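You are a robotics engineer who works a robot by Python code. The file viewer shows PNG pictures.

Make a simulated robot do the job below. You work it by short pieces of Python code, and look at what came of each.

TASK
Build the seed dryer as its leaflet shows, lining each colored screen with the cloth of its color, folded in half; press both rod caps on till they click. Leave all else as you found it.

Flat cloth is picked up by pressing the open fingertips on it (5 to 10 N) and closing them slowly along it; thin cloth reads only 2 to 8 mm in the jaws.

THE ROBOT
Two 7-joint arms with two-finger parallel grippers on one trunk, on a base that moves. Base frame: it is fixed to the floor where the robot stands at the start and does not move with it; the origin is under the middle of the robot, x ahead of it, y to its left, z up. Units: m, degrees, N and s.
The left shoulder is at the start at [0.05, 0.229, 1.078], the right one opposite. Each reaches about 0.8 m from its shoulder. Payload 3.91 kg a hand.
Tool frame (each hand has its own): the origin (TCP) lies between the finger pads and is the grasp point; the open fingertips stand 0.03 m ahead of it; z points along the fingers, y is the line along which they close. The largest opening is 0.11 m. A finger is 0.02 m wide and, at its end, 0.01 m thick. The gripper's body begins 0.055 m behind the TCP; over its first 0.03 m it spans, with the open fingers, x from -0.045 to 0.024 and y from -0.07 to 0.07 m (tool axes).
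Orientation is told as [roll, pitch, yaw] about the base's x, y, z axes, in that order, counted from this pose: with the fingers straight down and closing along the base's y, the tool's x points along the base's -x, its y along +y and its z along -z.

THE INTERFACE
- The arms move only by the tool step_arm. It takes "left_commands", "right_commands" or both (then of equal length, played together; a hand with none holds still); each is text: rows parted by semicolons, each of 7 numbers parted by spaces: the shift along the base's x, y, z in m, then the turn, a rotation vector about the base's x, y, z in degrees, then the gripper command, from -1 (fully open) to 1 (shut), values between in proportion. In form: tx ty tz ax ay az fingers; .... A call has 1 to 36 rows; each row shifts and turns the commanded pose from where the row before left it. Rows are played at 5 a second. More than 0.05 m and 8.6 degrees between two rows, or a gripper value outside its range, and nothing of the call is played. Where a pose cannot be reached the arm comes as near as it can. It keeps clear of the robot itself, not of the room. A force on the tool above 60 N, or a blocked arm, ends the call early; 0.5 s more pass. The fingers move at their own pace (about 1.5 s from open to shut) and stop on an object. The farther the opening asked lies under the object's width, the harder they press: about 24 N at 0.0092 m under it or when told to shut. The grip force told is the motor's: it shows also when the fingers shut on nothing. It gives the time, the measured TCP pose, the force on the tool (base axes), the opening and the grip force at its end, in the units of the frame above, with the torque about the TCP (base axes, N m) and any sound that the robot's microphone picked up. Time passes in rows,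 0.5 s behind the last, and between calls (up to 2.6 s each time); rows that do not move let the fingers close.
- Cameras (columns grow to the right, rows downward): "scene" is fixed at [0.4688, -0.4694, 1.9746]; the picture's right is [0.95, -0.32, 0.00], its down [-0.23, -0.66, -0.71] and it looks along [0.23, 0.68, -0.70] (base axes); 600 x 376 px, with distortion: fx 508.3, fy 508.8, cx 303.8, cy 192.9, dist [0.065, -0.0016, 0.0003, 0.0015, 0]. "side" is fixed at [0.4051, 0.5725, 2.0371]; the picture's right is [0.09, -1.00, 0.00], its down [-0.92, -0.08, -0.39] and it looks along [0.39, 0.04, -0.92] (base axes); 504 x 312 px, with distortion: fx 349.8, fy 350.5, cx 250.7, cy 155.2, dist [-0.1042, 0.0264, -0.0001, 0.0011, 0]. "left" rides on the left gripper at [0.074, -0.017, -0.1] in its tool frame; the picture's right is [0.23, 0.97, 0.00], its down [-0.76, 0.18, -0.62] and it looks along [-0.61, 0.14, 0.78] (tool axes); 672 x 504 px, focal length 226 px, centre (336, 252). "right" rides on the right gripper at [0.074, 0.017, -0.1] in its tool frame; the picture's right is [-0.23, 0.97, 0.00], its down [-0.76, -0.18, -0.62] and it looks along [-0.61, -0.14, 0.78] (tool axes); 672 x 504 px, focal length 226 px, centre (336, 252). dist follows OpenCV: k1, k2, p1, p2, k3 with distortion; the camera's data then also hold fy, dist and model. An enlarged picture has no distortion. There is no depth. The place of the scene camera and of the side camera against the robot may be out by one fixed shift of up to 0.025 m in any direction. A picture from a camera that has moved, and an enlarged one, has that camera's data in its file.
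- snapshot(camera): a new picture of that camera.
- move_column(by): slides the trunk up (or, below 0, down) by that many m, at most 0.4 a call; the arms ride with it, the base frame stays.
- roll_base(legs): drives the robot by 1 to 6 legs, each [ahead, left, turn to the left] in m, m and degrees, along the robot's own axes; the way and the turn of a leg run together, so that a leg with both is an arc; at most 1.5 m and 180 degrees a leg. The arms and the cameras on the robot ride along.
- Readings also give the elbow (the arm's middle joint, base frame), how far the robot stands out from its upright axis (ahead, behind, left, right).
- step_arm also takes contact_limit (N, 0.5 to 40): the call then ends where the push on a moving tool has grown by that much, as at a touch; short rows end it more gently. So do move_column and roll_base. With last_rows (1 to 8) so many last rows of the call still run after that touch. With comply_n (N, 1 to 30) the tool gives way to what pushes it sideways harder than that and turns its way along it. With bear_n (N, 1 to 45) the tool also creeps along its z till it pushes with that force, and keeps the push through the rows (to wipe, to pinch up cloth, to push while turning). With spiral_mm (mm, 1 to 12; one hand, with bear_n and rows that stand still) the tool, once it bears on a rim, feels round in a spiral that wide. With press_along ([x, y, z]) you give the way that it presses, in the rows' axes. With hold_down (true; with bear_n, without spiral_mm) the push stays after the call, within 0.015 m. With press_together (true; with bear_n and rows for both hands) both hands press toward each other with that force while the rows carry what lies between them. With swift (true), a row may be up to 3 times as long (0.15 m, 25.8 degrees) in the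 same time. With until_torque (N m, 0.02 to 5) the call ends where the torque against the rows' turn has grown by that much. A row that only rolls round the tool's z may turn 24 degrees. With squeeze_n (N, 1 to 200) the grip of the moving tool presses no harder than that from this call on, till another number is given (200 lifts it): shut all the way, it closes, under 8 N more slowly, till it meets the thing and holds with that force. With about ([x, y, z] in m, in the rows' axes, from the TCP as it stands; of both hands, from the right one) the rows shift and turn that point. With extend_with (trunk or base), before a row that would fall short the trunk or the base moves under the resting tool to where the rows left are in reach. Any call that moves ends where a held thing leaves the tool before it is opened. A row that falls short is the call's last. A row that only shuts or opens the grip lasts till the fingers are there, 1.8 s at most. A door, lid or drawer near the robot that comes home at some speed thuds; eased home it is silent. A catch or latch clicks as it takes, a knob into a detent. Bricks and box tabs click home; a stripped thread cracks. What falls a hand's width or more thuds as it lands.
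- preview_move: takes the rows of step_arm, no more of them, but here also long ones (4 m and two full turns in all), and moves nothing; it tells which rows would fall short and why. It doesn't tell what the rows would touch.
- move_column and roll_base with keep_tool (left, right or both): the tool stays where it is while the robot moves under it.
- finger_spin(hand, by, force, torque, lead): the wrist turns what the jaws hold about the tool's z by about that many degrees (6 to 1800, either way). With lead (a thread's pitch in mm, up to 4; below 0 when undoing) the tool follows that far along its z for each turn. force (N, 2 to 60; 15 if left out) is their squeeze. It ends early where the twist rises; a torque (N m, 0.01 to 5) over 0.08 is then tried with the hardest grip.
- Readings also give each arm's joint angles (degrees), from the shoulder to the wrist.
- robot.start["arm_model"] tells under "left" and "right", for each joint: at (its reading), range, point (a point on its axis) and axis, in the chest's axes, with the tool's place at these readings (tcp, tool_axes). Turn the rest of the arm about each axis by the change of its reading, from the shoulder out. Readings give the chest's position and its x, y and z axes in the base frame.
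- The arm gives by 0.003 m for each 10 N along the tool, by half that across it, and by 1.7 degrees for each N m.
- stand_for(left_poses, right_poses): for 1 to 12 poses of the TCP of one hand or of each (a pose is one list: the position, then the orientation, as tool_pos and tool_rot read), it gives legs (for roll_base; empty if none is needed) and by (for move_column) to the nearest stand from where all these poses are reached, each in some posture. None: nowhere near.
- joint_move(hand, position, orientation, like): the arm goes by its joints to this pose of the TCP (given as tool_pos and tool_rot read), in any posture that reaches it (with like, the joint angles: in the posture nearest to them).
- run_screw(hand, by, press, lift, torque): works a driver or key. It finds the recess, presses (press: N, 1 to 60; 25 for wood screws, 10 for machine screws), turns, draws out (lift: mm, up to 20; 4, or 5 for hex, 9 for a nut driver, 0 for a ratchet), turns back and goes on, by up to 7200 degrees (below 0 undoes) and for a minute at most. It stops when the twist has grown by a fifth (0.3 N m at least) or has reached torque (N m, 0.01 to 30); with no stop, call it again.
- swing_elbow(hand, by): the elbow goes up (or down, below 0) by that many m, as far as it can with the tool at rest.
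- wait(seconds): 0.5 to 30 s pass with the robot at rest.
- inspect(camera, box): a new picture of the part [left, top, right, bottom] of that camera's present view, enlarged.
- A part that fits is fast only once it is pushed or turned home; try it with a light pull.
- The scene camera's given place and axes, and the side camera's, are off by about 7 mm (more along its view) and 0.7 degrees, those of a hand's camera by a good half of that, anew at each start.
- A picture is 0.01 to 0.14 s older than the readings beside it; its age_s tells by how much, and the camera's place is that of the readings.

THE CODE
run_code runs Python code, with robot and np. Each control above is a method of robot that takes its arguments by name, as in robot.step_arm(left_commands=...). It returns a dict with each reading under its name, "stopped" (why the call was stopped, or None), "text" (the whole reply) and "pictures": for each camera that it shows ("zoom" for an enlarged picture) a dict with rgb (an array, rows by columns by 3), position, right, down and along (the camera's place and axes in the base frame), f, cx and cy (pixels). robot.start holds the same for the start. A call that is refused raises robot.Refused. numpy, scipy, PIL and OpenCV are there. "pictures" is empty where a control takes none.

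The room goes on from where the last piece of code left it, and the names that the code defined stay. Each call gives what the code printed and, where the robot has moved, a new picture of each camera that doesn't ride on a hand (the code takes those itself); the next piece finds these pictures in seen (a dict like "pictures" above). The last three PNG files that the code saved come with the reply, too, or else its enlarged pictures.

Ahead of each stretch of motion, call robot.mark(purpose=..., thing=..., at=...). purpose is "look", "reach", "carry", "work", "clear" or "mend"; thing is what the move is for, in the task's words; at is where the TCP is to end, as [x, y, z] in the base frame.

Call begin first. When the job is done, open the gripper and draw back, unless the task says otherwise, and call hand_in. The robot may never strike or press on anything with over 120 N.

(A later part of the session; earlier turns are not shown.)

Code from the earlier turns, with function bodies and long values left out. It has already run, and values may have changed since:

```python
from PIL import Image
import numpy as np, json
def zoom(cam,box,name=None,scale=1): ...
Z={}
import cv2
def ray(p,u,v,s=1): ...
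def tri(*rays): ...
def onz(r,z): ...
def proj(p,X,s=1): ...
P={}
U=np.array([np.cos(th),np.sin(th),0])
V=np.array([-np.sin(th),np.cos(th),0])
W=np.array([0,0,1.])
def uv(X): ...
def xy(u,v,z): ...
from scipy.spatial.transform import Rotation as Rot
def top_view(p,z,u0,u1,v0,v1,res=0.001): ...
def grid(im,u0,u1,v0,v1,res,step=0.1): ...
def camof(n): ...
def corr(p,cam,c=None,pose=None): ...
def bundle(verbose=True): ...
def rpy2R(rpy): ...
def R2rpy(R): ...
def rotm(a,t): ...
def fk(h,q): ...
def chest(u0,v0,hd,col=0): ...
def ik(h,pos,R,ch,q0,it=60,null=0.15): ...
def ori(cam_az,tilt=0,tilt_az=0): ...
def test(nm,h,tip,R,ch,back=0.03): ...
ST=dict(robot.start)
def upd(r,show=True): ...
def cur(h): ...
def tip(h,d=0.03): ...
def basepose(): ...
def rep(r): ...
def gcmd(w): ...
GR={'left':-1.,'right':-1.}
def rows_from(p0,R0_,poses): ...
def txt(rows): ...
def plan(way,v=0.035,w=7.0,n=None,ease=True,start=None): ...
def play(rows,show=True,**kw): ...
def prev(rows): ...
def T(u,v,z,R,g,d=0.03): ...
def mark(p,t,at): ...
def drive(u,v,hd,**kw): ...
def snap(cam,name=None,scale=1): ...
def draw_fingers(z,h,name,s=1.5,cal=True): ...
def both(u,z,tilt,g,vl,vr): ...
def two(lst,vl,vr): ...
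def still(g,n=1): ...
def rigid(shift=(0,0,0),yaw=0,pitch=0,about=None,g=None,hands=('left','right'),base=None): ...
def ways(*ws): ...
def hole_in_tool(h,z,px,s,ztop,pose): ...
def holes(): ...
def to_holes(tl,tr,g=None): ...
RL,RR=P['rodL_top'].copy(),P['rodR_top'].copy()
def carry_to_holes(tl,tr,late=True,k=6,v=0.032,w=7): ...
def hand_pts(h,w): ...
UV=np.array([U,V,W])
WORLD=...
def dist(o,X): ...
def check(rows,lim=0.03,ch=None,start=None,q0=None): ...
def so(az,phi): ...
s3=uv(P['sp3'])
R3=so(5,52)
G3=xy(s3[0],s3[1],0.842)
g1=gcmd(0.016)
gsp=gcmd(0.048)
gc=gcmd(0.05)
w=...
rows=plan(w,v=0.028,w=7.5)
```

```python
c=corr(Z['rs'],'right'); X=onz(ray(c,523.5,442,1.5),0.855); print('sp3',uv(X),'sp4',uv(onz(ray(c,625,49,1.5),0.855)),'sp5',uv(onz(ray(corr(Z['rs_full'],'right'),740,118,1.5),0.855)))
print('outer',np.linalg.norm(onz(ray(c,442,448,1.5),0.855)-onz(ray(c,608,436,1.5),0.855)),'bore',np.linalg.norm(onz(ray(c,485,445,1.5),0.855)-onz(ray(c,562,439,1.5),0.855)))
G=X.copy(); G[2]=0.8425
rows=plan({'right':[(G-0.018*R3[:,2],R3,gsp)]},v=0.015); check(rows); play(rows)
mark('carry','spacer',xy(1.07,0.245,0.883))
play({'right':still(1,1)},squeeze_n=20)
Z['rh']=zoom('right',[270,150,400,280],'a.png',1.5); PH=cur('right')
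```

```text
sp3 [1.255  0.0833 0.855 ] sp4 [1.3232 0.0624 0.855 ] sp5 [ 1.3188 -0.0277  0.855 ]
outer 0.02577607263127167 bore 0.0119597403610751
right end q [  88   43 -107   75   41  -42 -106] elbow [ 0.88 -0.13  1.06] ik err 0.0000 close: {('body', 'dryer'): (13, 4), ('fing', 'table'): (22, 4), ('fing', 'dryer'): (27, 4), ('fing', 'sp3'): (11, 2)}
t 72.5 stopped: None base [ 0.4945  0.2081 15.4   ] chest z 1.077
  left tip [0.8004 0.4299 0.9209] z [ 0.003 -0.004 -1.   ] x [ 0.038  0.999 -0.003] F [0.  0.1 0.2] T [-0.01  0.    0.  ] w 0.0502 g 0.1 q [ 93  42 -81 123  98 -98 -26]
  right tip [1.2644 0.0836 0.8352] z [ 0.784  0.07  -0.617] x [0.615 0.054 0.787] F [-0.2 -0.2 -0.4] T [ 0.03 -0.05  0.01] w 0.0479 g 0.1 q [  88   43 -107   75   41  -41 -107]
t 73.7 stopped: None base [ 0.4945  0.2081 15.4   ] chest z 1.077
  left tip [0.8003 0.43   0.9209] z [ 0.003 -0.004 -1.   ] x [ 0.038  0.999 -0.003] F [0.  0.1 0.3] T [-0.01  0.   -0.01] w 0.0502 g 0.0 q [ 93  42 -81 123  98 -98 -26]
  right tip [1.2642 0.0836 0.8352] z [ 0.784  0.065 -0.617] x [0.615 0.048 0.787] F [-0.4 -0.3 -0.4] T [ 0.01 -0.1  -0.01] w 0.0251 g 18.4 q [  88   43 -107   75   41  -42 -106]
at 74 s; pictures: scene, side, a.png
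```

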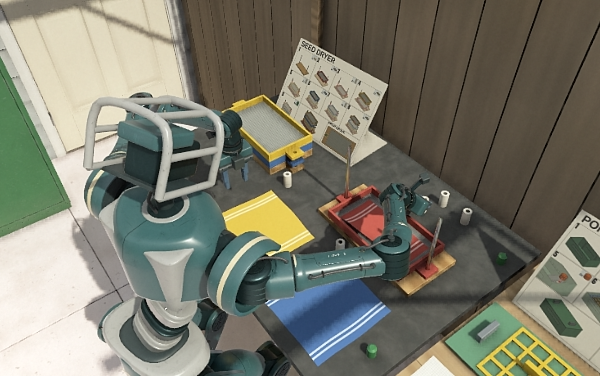

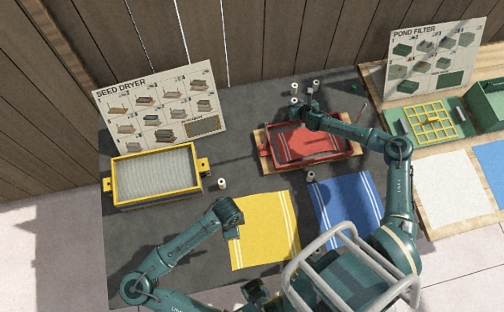

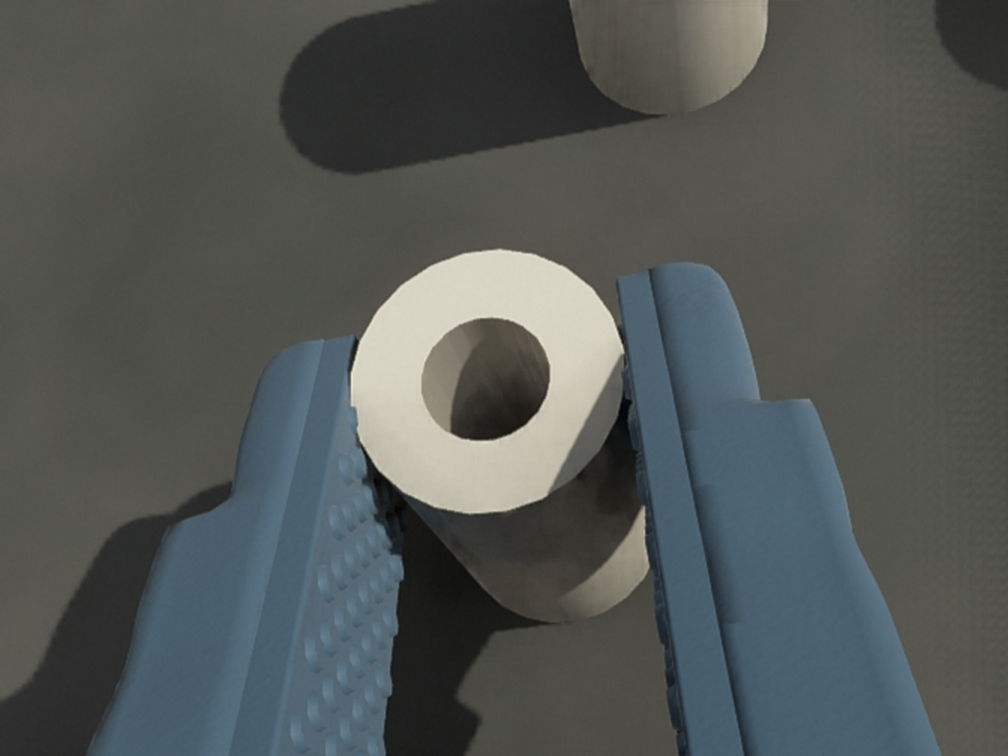

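```python
def inhand(h,z,px,s,ztop):
    p,R=cur(h); X=onz(ray(corr(z,h),px[0],px[1],s),ztop); return R.T@(X-p),R.T@W
SPT,SPA=inhand('right',Z['rh'],(486,379),1.5,0.855); print(SPT,SPA)
def topat(X,R,g): return (np.array(X)-R@SPT,R,g)
def yawed(R,a): return rotm(W,np.radians(a))@R
Rg=cur('right')[1]; Rl=yawed(Rg,15)
d20=rotm(W,np.radians(20))@U
hov=RL+0.019*d20+W*0.058
w={'right':[topat(xy(1.25,0.085,0.915),Rg,1),topat(xy(1.20,0.12,1.06),yawed(Rg,4),1),topat(xy(1.135,0.215,1.108),yawed(Rg,12),1),topat(hov,Rl,1)]}
rows=plan(w,v=0.032); check(rows); prev(rows); play(rows)
Z['rh2']=zoom('right',[280,165,400,285],'a.png',1.5)
Z['s1']=zoom('scene',[325,110,375,160]); Z['s2']=zoom('side',[245,95,290,135])
def side_by_side(a,b,name):
    A,B=a['rgb'],b['rgb']; im=np.zeros((max(A.shape[0],B.shape[0]),A.shape[1]+B.shape[1],3),np.uint8); im[:A.shape[0],:A.shape[1]]=A; im[:B.shape[0],A.shape[1]:]=B; Image.fromarray(im).save(name)
side_by_side(Z['s1'],Z['s2'],'b.png')
```

```text
[ 0.0099 -0.0001  0.0105] [ 0.7869 -0.0022 -0.617 ]
right end q [ 116   35  -97   99   65  -69 -113] elbow [ 0.87 -0.09  1.19] ik err 0.0000 close: {('body', 'dryer'): (24, 0), ('fing', 'sp3'): (-8, 0)}
preview 15 rows: every row is in reach
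t 77.2 stopped: None base [ 0.4945  0.2081 15.4   ] chest z 1.0766
  left tip [0.8003 0.4299 0.9209] z [ 0.002 -0.004 -1.   ] x [ 0.038  0.999 -0.003] F [-0.  -0.1  0.1] T [ 0.02 -0.01 -0.01] w 0.0502 g 0.0 q [ 93  42 -81 123  98 -98 -26]
  right tip [1.1108 0.2593 1.0827] z [ 0.74   0.271 -0.616] x [0.578 0.212 0.788] F [ 0.1 -0.  -0.7] T [ 0.03 -0.04 -0.01] w 0.0251 g 18.4 q [ 115   35  -96   99   65  -70 -114]
at 77 s; pictures: scene, side, a.png, b.png
```

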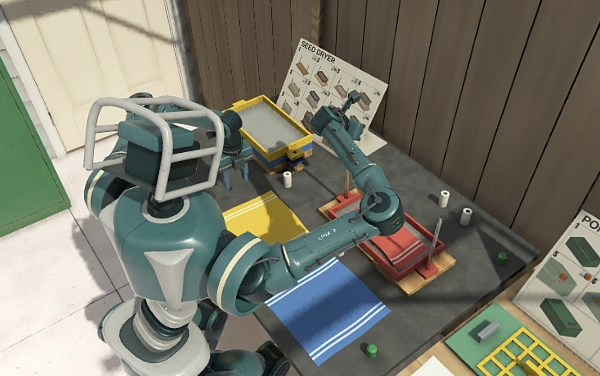

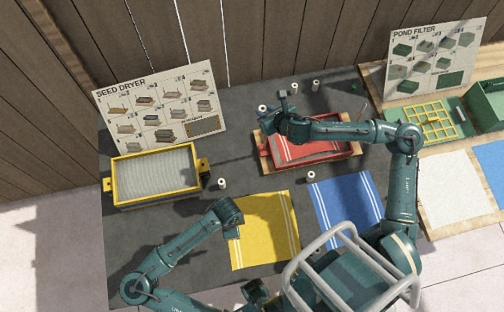

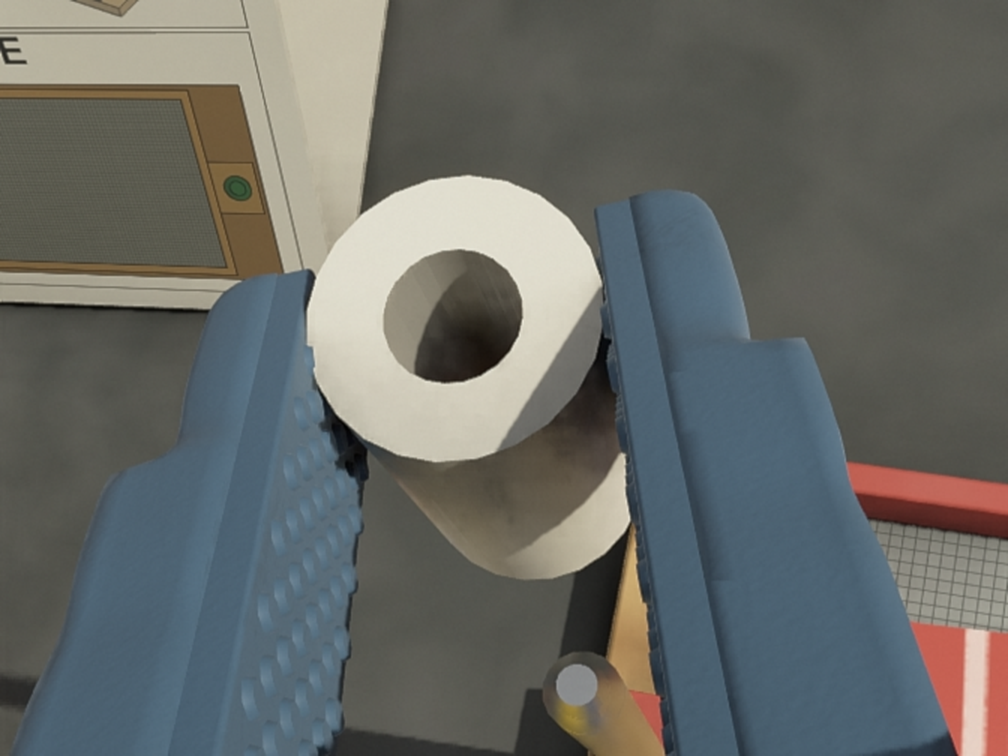

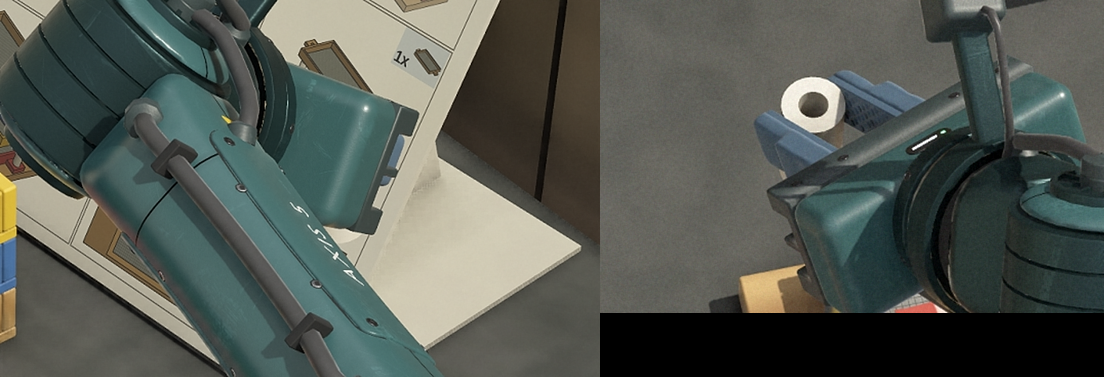

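```python
def circ(z,h,C,ax,r,s=1.5,n=48):
    c=corr(z,h); a=np.cross(ax,U); a/=np.linalg.norm(a); b=np.cross(ax,a)
    return np.array([proj(c,C+r*(np.cos(t)*a+np.sin(t)*b),s) for t in np.linspace(0,2*np.pi,n)])
def overlay(z,curves,name,s=1.5):
    im=np.array(Image.fromarray(z['rgb']).resize((int(z['rgb'].shape[1]*s),int(z['rgb'].shape[0]*s)),Image.LANCZOS))
    for cv in curves: cv2.polylines(im,[np.int32(np.round(cv*8))],False,(255,0,255),1,cv2.LINE_AA,3)
    Image.fromarray(im).save(name)
def sp_state(h,z,name,rod,L=0.05,r=0.013):
    p,R=cur(h); top=p+R@SPT; ax=R@SPA; bot=top-L*ax
    overlay(z,[circ(z,h,top,ax,r),circ(z,h,top,ax,0.006),circ(z,h,bot,ax,r),circ(z,h,rod,W,0.0023)],name)
    print('top',uv(top),'bot',uv(bot),'axis',uv(ax)); return top,bot
top,bot=sp_state('right',Z['rh2'],'a.png',RL)
tp=onz(ray(corr(Z['rh2'],'right'),577,685,1.5),1.0453); print('tip',uv(tp),'diff',uv(tp-bot))
o_,d_=ray(corr(Z['s2'],'side'),813-600,105); X=onz((o_,d_),top[2]); print('side top',uv(X),'diff',uv(RL-X))
```

```text
top [1.102  0.2563 1.1025] bot [1.1022 0.2562 1.0525] axis [-0.0024  0.0014  1.    ]
tip [1.0794 0.2479 1.0453] diff [-0.0227 -0.0083 -0.0072]
side top [1.1065 0.2582 1.1025] diff [-0.022  -0.009  -0.0573]
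at 77 s; pictures: a.png
```

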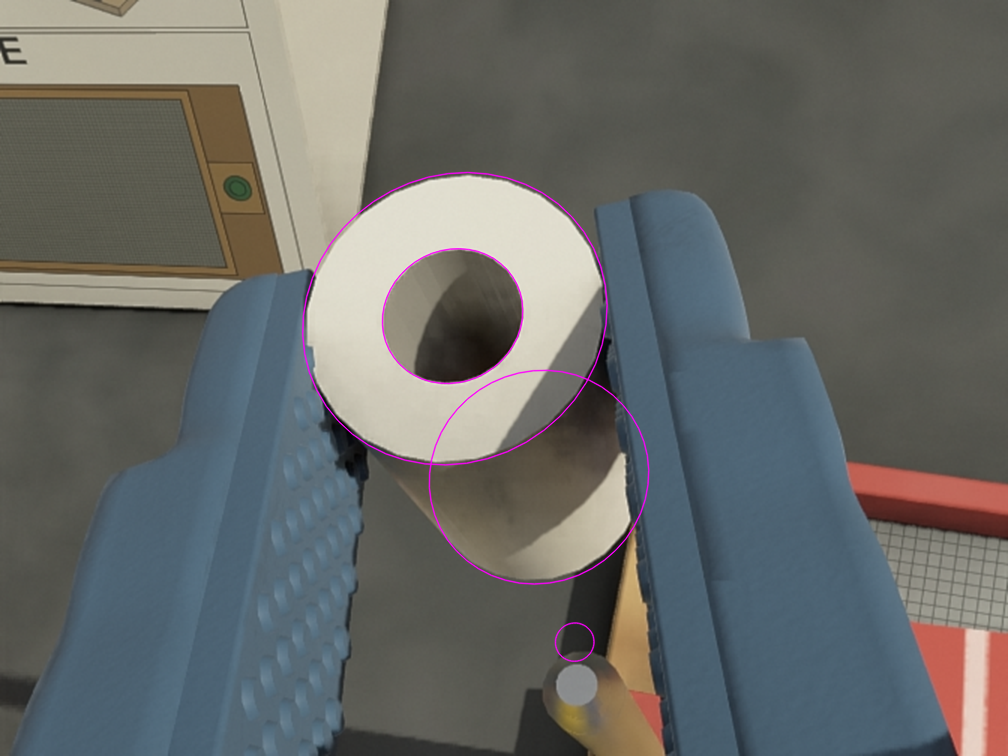

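```python
def mv(h,d,g=None,R=None):
    p,R_=cur(h); return (p+xy(*d),R_ if R is None else R,GR[h] if g is None else g)
play(plan({'right':[mv('right',(-0.023,-0.0086,-0.001))]},n=3),show=False)
r=play(plan({'right':[mv('right',(0,0,-0.026))]},n=4,ease=False),contact_limit=4)
if not r['stopped']:
    p,R=cur('right'); zb=(p+R@SPT)[2]-0.05
    rows=plan({'right':[mv('right',(0,0,0.845-zb))]},v=0.025); check(rows); prev(rows)
Z['rh2']=zoom('right',[280,165,400,285],'a.png',1.5)
```

```text
t 79.6 stopped: None base [ 0.4945  0.2081 15.4   ] chest z 1.077
  left tip [0.8002 0.43   0.9209] z [ 0.002 -0.004 -1.   ] x [ 0.038  0.999 -0.003] F [-0.  -0.1  0.2] T [ 0.02 -0.01  0.  ] w 0.0502 g 0.0 q [ 93  42 -81 123  98 -98 -26]
  right tip [1.088  0.2498 1.056 ] z [ 0.741  0.27  -0.614] x [0.577 0.21  0.789] F [-0.2  0.2 -0.4] T [-0.   -0.04 -0.04] w 0.0251 g 18.6 q [ 114   38  -98  107   62  -70 -108]
right end q [  95   37 -109  110   33  -63  -90] elbow [ 0.89 -0.1   1.09] ik err 0.0000 close: {('cam', 'rodL'): (23, 8), ('fing', 'dryer'): (16, 9), ('fing', 'rodL'): (-1, 0)}
preview 10 rows: every row is in reach
at 80 s; pictures: scene, side, a.png
```

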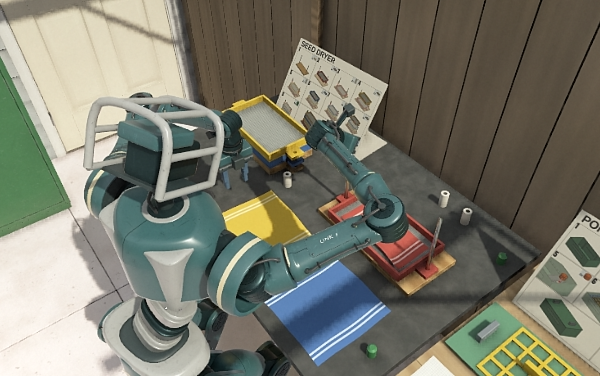

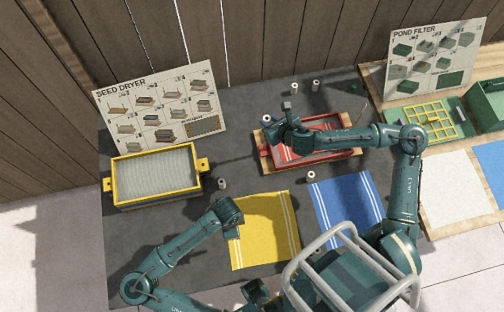

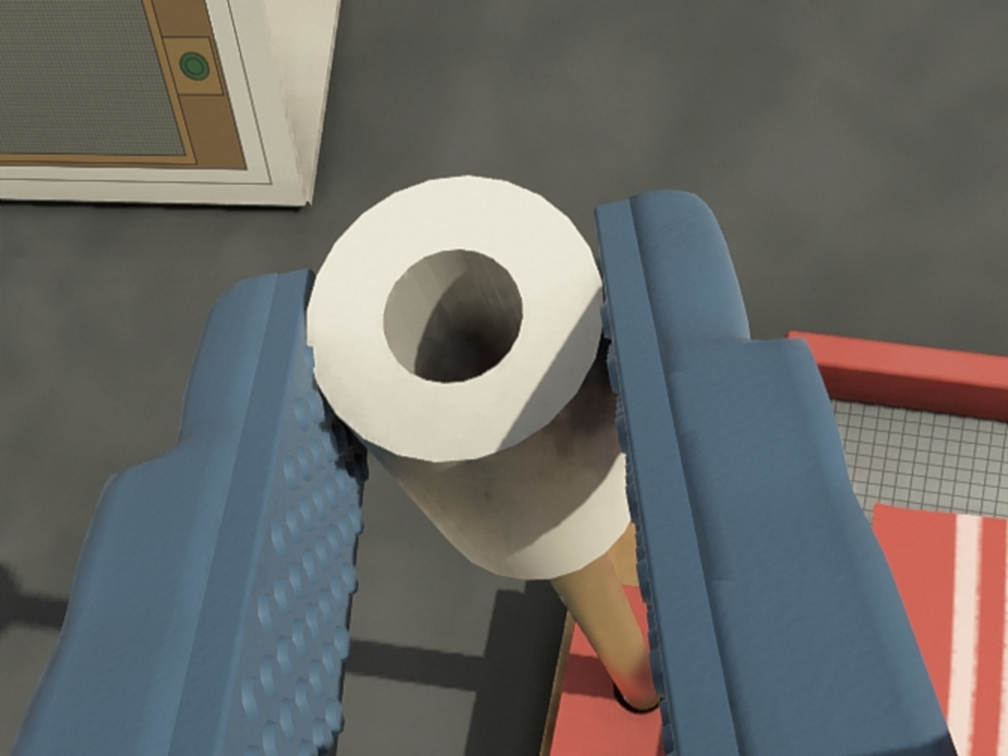

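```python
play(rows)
r=play(plan({'right':[mv('right',(0,0,-0.012))]},n=4,ease=False),contact_limit=2.5)
p,R=cur('right'); print('bottom',uv(p+R@SPT)-[0,0,0.05])
Z['rh2']=zoom('right',[240,120,440,300],'a.png',1.5)
X5=xy(1.3188,-0.0277,0.8425); R5=so(-24,56); go=gcmd(0.040)
w={'right':[(p-0.045*R[:,2],R,go),T(1.06,0.17,0.915,so(10,52),gsp),T(1.14,0.07,0.92,so(-8,54),gsp),T(1.235,0.01,0.90,R5,gsp),(X5-(0.018+0.045)*R5[:,2],R5,gsp)]}
WORLD.pop('sp3'); WORLD['spL']=('cyl',1.084,0.249,0.013,0.885)
gsave=GR['right']; GR['right']=go; rows=plan(w,v=0.028); GR['right']=gsave
check(rows); prev(rows)
check(plan({'right':[(X5-0.018*R5[:,2],R5,gsp)]},start={'right':w['right'][-1][:2]}),start={'right':w['right'][-1][:2]},q0={'right':[90,50,-107,70,40,-45,-130]})
```

```text
t 82.0 stopped: None base [ 0.4945  0.2081 15.4   ] chest z 1.076
  left tip [0.8003 0.43   0.9209] z [ 0.003 -0.004 -1.   ] x [ 0.038  0.999 -0.003] F [-0.  -0.1  0. ] T [ 0.02 -0.01 -0.01] w 0.0502 g 0.1 q [ 93  42 -80 123  98 -98 -26]
  right tip [1.0882 0.2502 0.8749] z [ 0.74   0.27  -0.616] x [0.579 0.209 0.788] F [-0.3 -0.1 -0.4] T [ 0.03 -0.05 -0.01] w 0.0251 g 18.8 q [  95   37 -108  110   34  -63  -90]
t 83.5 stopped: stopped in row 4 (right hand): the force on the tool changed by as much as was asked; the commanded pose now lies on the row's line, as far along as the tool got base [ 0.4945  0.2081 15.4   ] chest z 1.0759
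  left tip [0.8001 0.43   0.9208] z [ 0.002 -0.004 -1.   ] x [ 0.038  0.999 -0.003] F [-0.1 -0.1 -0.1] T [ 0.   -0.02  0.  ] w 0.0502 g 0.2 q [ 93  42 -80 123  98 -98 -26]
  right tip [1.0881 0.2506 0.8679] z [ 0.741  0.271 -0.614] x [0.578 0.208 0.789] F [-0.6 -0.2  0.1] T [ 0.03 -0.05 -0.01] w 0.0251 g 18.4 q [  94   37 -109  110   32  -63  -90]
bottom [1.0793 0.2475 0.8377]
right end q [  90   39 -109   64   38  -58  -90] elbow [ 0.89 -0.11  1.07] ik err 0.0000 close: {('fing', 'dryer'): (14, 0), ('fing', 'rodL'): (12, 0), ('fing', 'sp5'): (29, 17), ('fing', 'spL'): (4, 0)}
preview 18 rows: every row is in reach
right end q [ 81  34 -99  47  36 -51 -99] elbow [ 0.9  -0.08  1.03] ik err 0.0000 close: {('body', 'dryer'): (26, 3), ('fing', 'table'): (22, 3), ('fing', 'sp5'): (4, 1)}
at 84 s; pictures: scene, side, a.png
```

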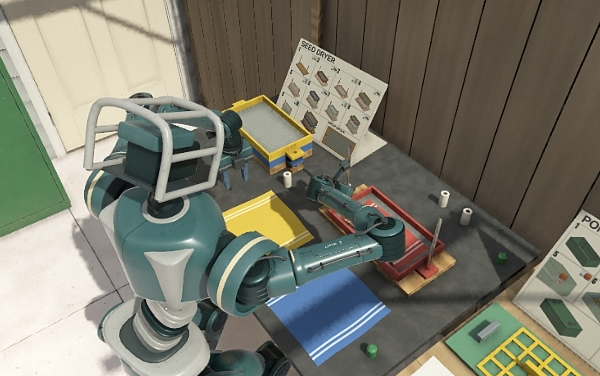

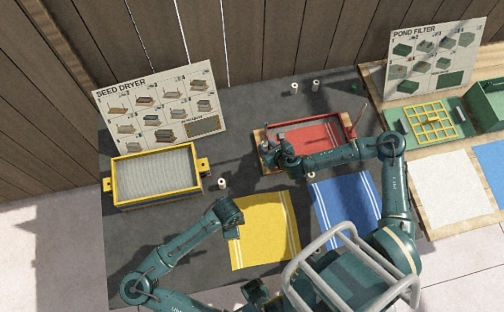

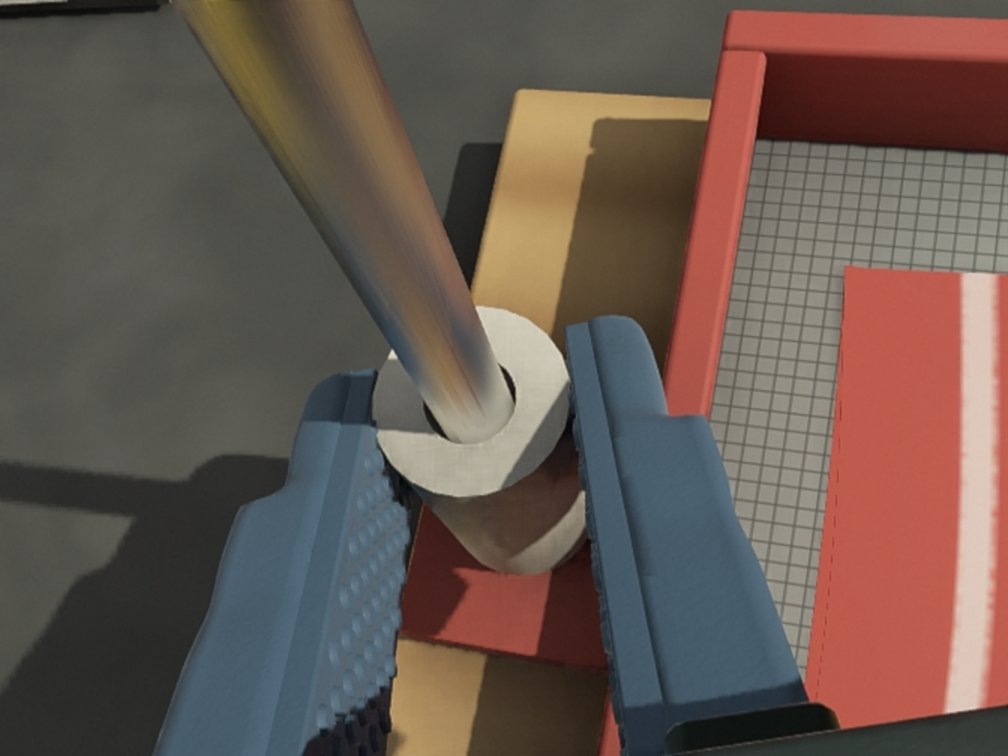

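```python
mark('clear','spacer',p-0.045*R[:,2])
play({'right':still(go)},show=False)
mark('reach','spacer',X5-0.018*R5[:,2])
play(plan(w,v=0.028))
Z['rs']=zoom('right',[230,90,430,260],'a.png',1.5); print(uv(ST['right_elbow']))
```

```text
t 88.2 stopped: None base [ 0.4945  0.2081 15.4   ] chest z 1.0765
  left tip [0.8003 0.43   0.9209] z [ 0.003 -0.004 -1.   ] x [ 0.038  0.999 -0.003] F [-0.1  0.1 -0.1] T [-0.03 -0.01  0.  ] w 0.0502 g 0.1 q [ 93  42 -81 123  98 -98 -26]
  right tip [ 1.2932 -0.0165  0.8612] z [ 0.758 -0.336 -0.559] x [ 0.511 -0.227  0.829] F [-0.7 -0.3 -0.5] T [-0.01 -0.11  0.05] w 0.0471 g 0.1 q [  90   40 -108   64   38  -58  -90]
[ 0.8902 -0.1084  1.0679]
at 88 s; pictures: scene, side, a.png
```

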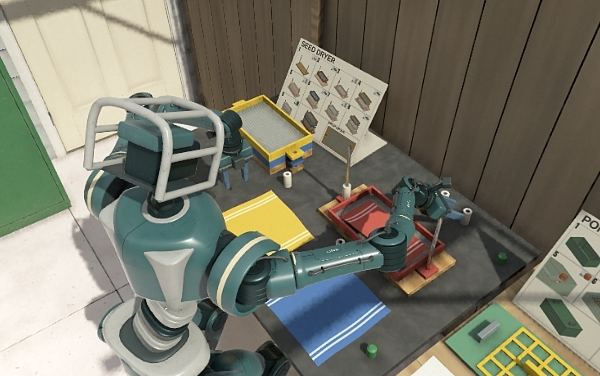

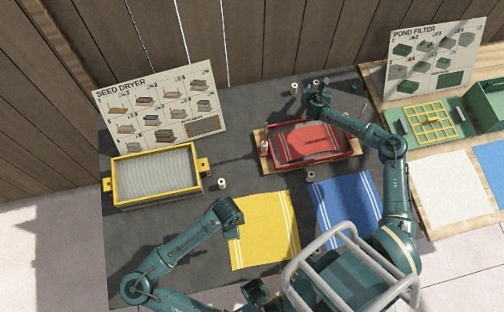

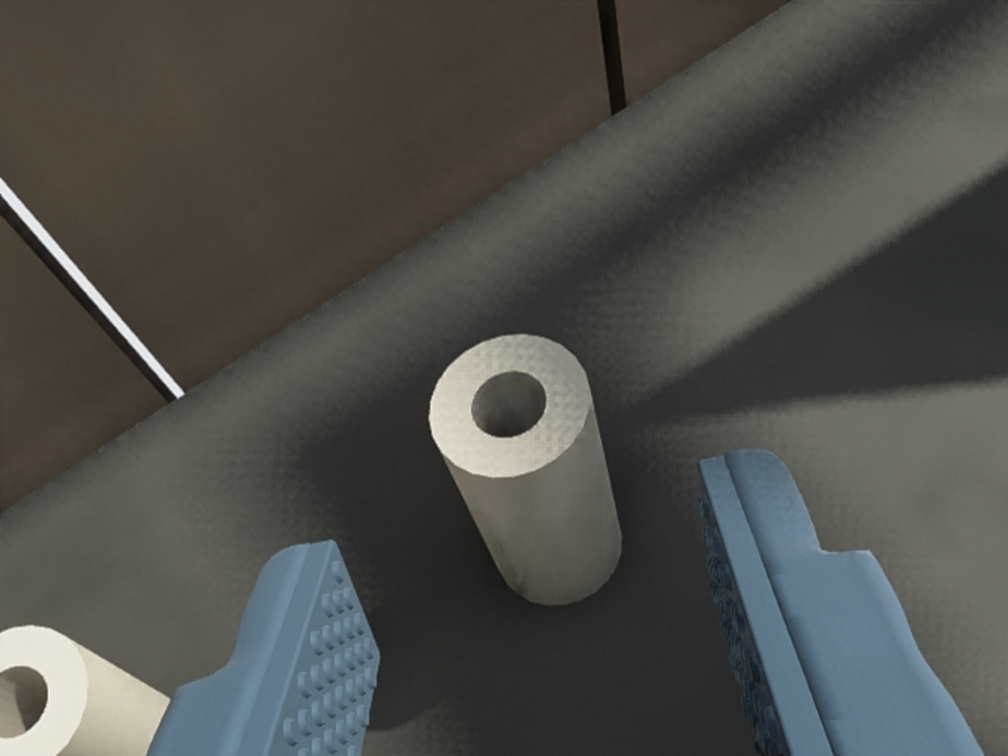

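```python
X=onz(ray(corr(Z['rs'],'right'),509,404,1.5),0.853); print(uv(X))
G=X.copy(); G[2]=0.8425
rows=plan({'right':[(G-0.018*R5[:,2],R5,gsp)]},v=0.015); play(rows,show=False)
mark('carry','spacer',xy(1.07,-0.095,0.883))
play({'right':still(1,1)})
def find_bore(z,guess):
    """centre of the spacer's top ring in a zoom picture (1x pixels), from its light face"""
    g=cv2.GaussianBlur(cv2.cvtColor(z['rgb'],cv2.COLOR_RGB2GRAY),(0,0),1.0).astype(float); c=np.array(guess,float)
    for _ in range(3):
        pts=[]
        for t in np.linspace(0,2*np.pi,60,endpoint=False):
            d=np.array([np.cos(t),np.sin(t)]); rr=np.arange(22,62,0.25); pr=cv2.remap(g.astype(np.float32),(c[0]+rr*d[0]).astype(np.float32)[None],(c[1]+rr*d[1]).astype(np.float32)[None],cv2.INTER_LINEAR)[0]
            i=np.argmax(np.gradient(pr)); pts.append(c+rr[i]*d)
        e=cv2.fitEllipse(np.float32(pts)); c=np.array(e[0])
    return c,e[1]
Z['rh']=zoom('right',[280,165,400,285],'a.png',1.5)
c,ax_=find_bore(Z['rh'],(302,205)); print(c*1.5+.25,ax_)
SPT,SPA=inhand('right',Z['rh'],c,1,0.853); print(SPT,SPA)
Rg=cur('right')[1]; Rl=yawed(Rg,12); d_=rotm(W,np.radians(-12))@U
RRt=RR+xy(-0.004,0,0)
hov=RRt+0.021*d_+W*0.057
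w={'right':[topat(xy(1.305,-0.02,0.92),Rg,1),topat(xy(1.24,-0.02,1.07),yawed(Rg,3),1),topat(xy(1.15,-0.08,1.112),yawed(Rg,9),1),topat(hov,Rl,1)]}
WORLD.pop('sp5')
rows=plan(w,v=0.032); check(rows); prev(rows)
```

```text
[ 1.3214 -0.0272  0.853 ]
t 91.0 stopped: None base [ 0.4945  0.2081 15.4   ] chest z 1.0765
  left tip [0.8003 0.43   0.9209] z [ 0.003 -0.004 -1.   ] x [ 0.038  0.999 -0.003] F [-0.2  0.2 -0.1] T [-0.02 -0.03  0.  ] w 0.0502 g 0.1 q [ 93  42 -81 123  98 -98 -26]
  right tip [ 1.3305 -0.0318  0.836 ] z [ 0.757 -0.337 -0.559] x [ 0.511 -0.227  0.829] F [-0.7 -0.4 -0.7] T [-0.01 -0.11  0.04] w 0.0243 g 18.1 q [  85   33 -107   46   41  -49  -96]
[455.9758 320.0571] (82.8696060180664, 93.67455291748047)
[ 0.0084 -0.0009  0.0121] [ 0.829   0.     -0.5592]
right end q [ 122   81  -99  115   56  -79 -121] elbow [ 0.74 -0.28  1.11] ik err 0.0000 close: {}
preview 15 rows: every row is in reach
at 91 s; pictures: scene, side, a.png
```

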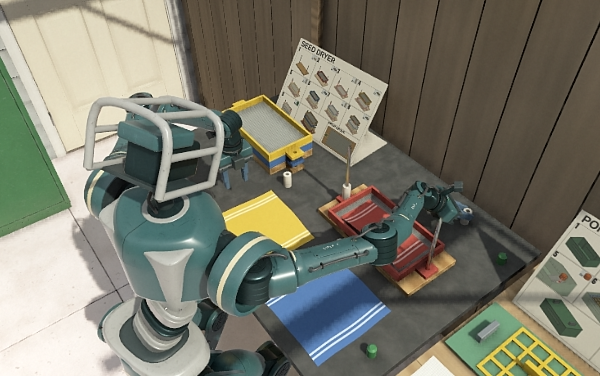

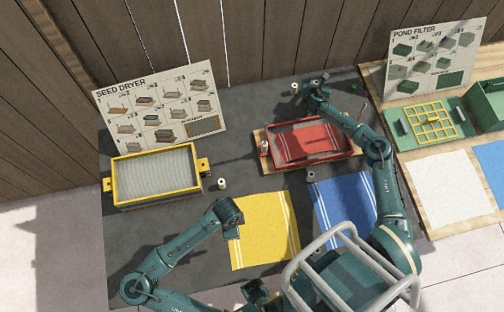

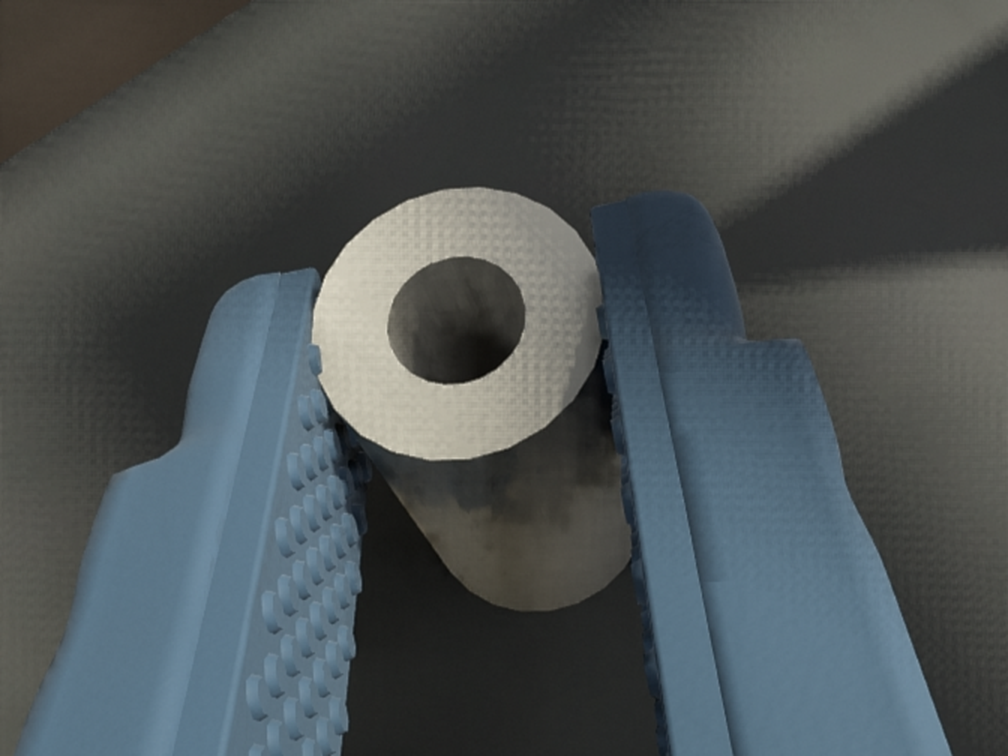

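```python
play(rows)
Z['rh2']=zoom('right',[280,170,400,290])
top,bot=sp_state('right',Z['rh2'],'a.png',RRt)
Z['s1']=zoom('scene',[420,180,470,230]); Z['s2']=zoom('side',[350,75,395,115]); side_by_side(Z['s1'],Z['s2'],'b.png')
```

```text
t 94.4 stopped: None base [ 0.4945  0.2081 15.4   ] chest z 1.076
  left tip [0.8002 0.43   0.9209] z [ 0.002 -0.004 -1.   ] x [ 0.037  0.999 -0.003] F [-0.2  0.1  0. ] T [-0.01 -0.03 -0.01] w 0.0502 g 0.0 q [ 94  42 -81 123  98 -98 -26]
  right tip [ 1.1091 -0.1056  1.0854] z [ 0.811 -0.179 -0.556] x [ 0.544 -0.117  0.831] F [-0.2 -0.2 -0.7] T [ 0.   -0.06  0.  ] w 0.0243 g 17.8 q [ 120   81  -97  115   55  -80 -120]
top [ 1.0993 -0.1025  1.1023] bot [ 1.0994 -0.1027  1.0523] axis [-0.0028  0.0036  1.    ]
at 94 s; pictures: scene, side, a.png, b.png
```

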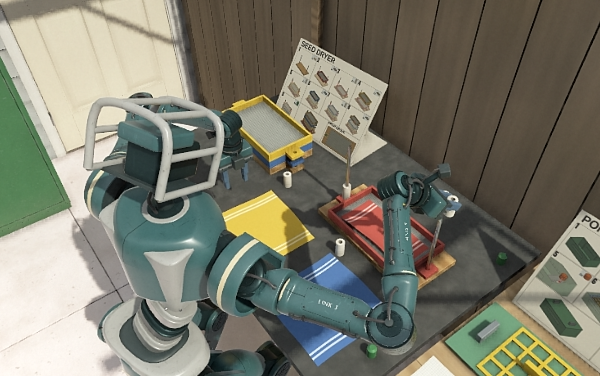

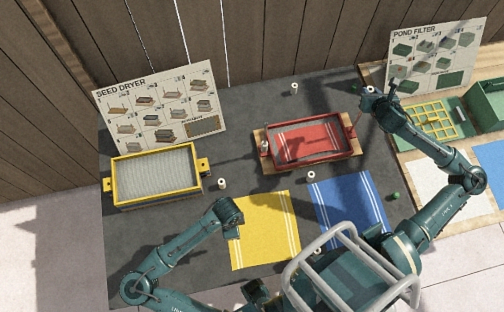

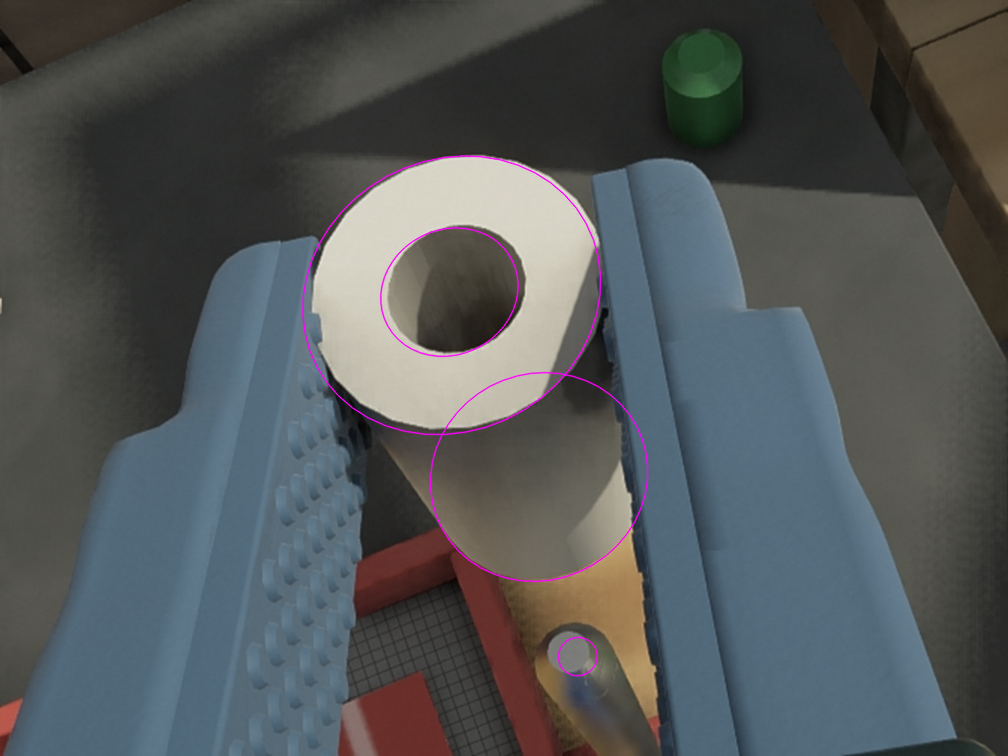

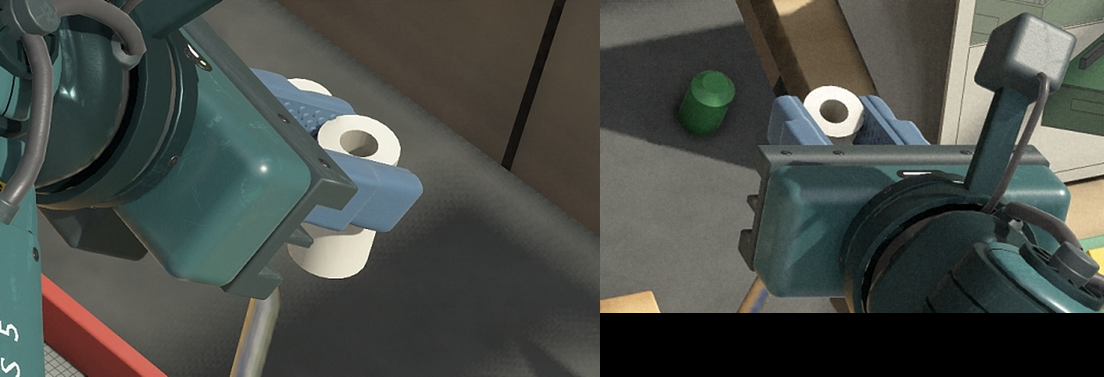

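```python
c=corr(Z['rh2'],'right')
tp=onz(ray(c,569,652,1.5),1.0453); tt=onz(ray(c,456.5,289,1.5),top[2]); dh=uv(tp-(tt+bot-top)); print('hand diff',dh)
X,e=tri(ray(corr(Z['s1'],'scene'),358,143),ray(corr(Z['s2'],'side'),833.5-600,111)); df=uv(RR-(X+bot-top)); print('fixed',uv(X),e,'diff',df)
def thread(h,d,zear,fast=True):
    play(plan({h:[mv(h,(d[0],d[1],-0.001))]},n=3),show=False)
    r=play(plan({h:[mv(h,(0,0,-0.026))]},n=4,ease=False),contact_limit=4)
    if r['stopped']: return r
    p,R=cur(h); zb=(p+R@SPT)[2]-0.05
    if zb-zear>0.012: r=play(plan({h:[mv(h,(0,0,zear+0.007-zb))]},v=0.025),show=False)
    if r['stopped']: rep(r); return r
    r=play(plan({h:[mv(h,(0,0,-0.012))]},n=4,ease=False),contact_limit=2.5)
    p,R=cur(h); print('bottom',uv(p+R@SPT)-[0,0,0.05]); return r
if np.linalg.norm((dh-df)[:2])<0.002:
    thread('right',(dh+df)/2,0.836)
    zoom('right',[240,120,440,300],'a.png',1.5)
```

```text
hand diff [-0.0196  0.0052 -0.007 ]
fixed [ 1.1035 -0.1041  1.1012] [0.00027762227662888304, 0.0002776222766289584] diff [-0.0208  0.0053 -0.0059]
t 97.0 stopped: None base [ 0.4945  0.2081 15.4   ] chest z 1.076
  left tip [0.8003 0.43   0.9209] z [ 0.003 -0.004 -1.   ] x [ 0.038  0.999 -0.003] F [-0.2 -0.   0. ] T [ 0.   -0.03  0.  ] w 0.0502 g 0.1 q [ 94  42 -81 123  98 -98 -26]
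  right tip [ 1.0898 -0.1006  1.0583] z [ 0.811 -0.181 -0.556] x [ 0.544 -0.118  0.831] F [-0.3  0.1 -0.6] T [-0.02 -0.06 -0.02] w 0.0243 g 18.0 q [ 118   84  -98  121   52  -80 -116]
t 100.8 stopped: stopped in row 4 (right hand): the force on the tool changed by as much as was asked; the commanded pose now lies on the row's line, as far along as the tool got base [ 0.4945  0.2081 15.4   ] chest z 1.0759
  left tip [0.8001 0.43   0.9208] z [ 0.002 -0.004 -1.   ] x [ 0.038  0.999 -0.003] F [-0.3 -0.1  0. ] T [ 0.02 -0.05 -0.01] w 0.0502 g 0.2 q [ 94  42 -81 123  98 -98 -26]
  right tip [ 1.0896 -0.1002  0.8703] z [ 0.81  -0.17  -0.561] x [ 0.548 -0.118  0.828] F [-0.8  0.1  0.3] T [-0.01 -0.1   0.01] w 0.0243 g 17.7 q [  93   86 -110  122   22  -62  -91]
bottom [ 1.0798 -0.0973  0.8373]
at 101 s; pictures: scene, side, a.png
```

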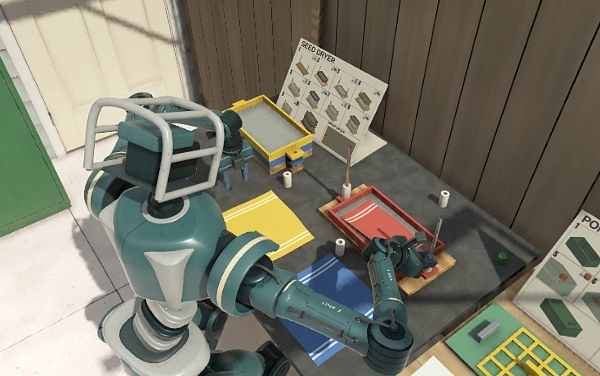

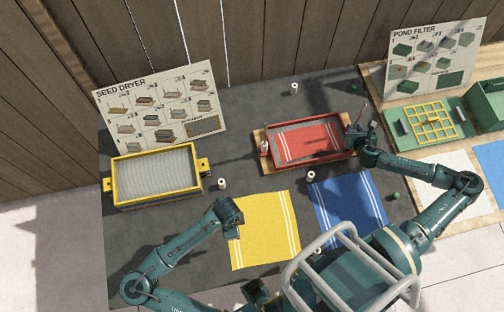

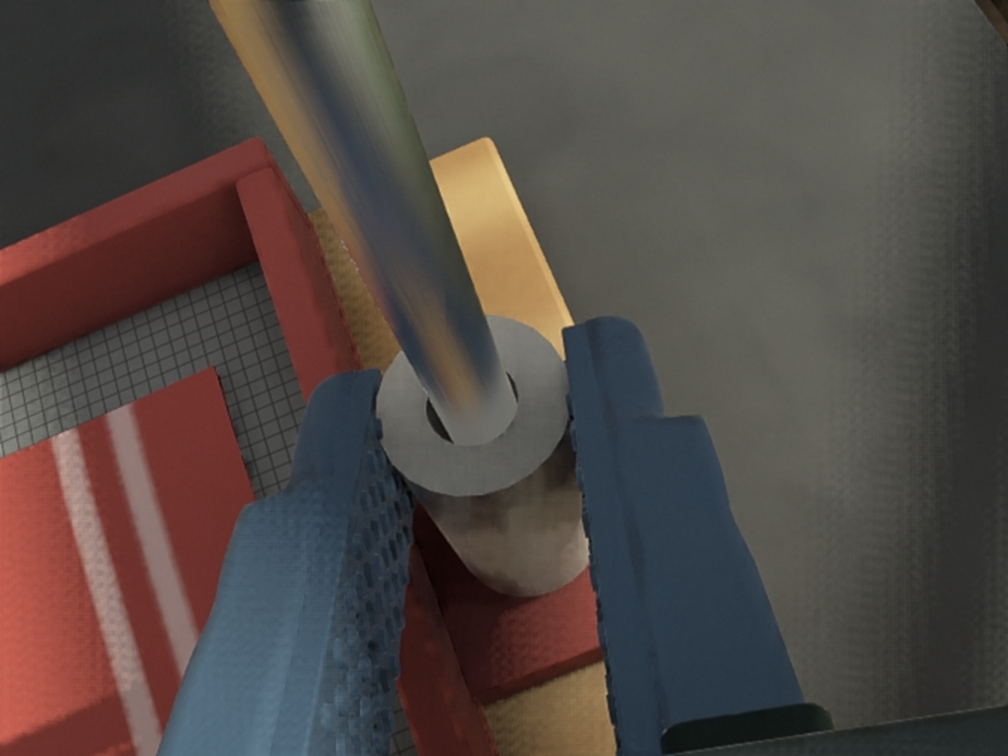

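```python
WORLD['spR']=('cyl',1.083,-0.099,0.013,0.885)
for k in ['y_FL','y_BL','y_BR','y_FR']: print(k,uv(P[k]))
p,R=cur('right')
mark('clear','spacer',p-0.045*R[:,2])
play({'right':still(go)},show=False,squeeze_n=200)
yl=cur('left')
w={'right':[(p-0.045*R[:,2],R,go),T(0.96,-0.03,0.925,ori(-30,35,-5),gc),T(0.86,0.12,0.915,ori(-65,12,0),gc),T(0.80,0.215,0.87,ori(-90,0),gc),T(0.793,0.226,0.822,ori(-93,0),gc)],
   'left':[yl+(gc,),yl+(gc,),T(0.80,0.43,0.905,ori(88),gc),T(0.801,0.431,0.865,ori(87),gc),T(0.801,0.431,0.822,ori(87),gc)]}
rows=plan(w,v=0.028); check(rows); r=prev(rows)
if 'every row' in r['text']:
    mark('reach','yellow cloth',xy(0.793,0.226,0.835))
    play(rows)
    Z['l6']=snap('left','a.png',1.5); Z['r7']=snap('right','b.png',1.5); zoom('scene',[315,170,465,300],'c.png',2)
```

```text
y_FL [0.6787 0.4581 0.8036]
y_BL [0.9286 0.4456 0.8047]
y_BR [0.9171 0.1961 0.8042]
y_FR [0.6669 0.2094 0.8047]
right end q [  93   28 -100  129   87  -81   29] elbow [ 0.91 -0.05  1.09] ik err 0.0090 close: {('fing', 'table'): (17, 19), ('fing', 'dryer'): (16, 0), ('fing', 'rodR'): (14, 0), ('fing', 'spR'): (6, 0)}
left end q [ 83  43 -89 123  84 -89 -28] elbow [0.66 0.69 1.05] ik err 0.0000 close: {('fing', 'table'): (17, 19)}
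preview 20 rows: every row is in reach
t 106.1 stopped: None base [ 0.4945  0.2081 15.4   ] chest z 1.0753
  left tip [0.8009 0.4312 0.822 ] z [ 0.  0. -1.] x [0.052 0.999 0.   ] F [-0.4  0.   0. ] T [ 0.   -0.06  0.  ] w 0.0502 g 0.0 q [ 82  43 -88 123  83 -90 -28]
  right tip [0.7927 0.2255 0.8212] z [-0.005 -0.003 -1.   ] x [-0.051 -0.999  0.003] F [-0.  -0.4  0.1] T [ 0.05 -0.01  0.  ] w 0.0483 g 0.1 q [  93   28 -100  129   87  -82   29]
at 106 s; pictures: scene, side, a.png, b.png, c.png
```

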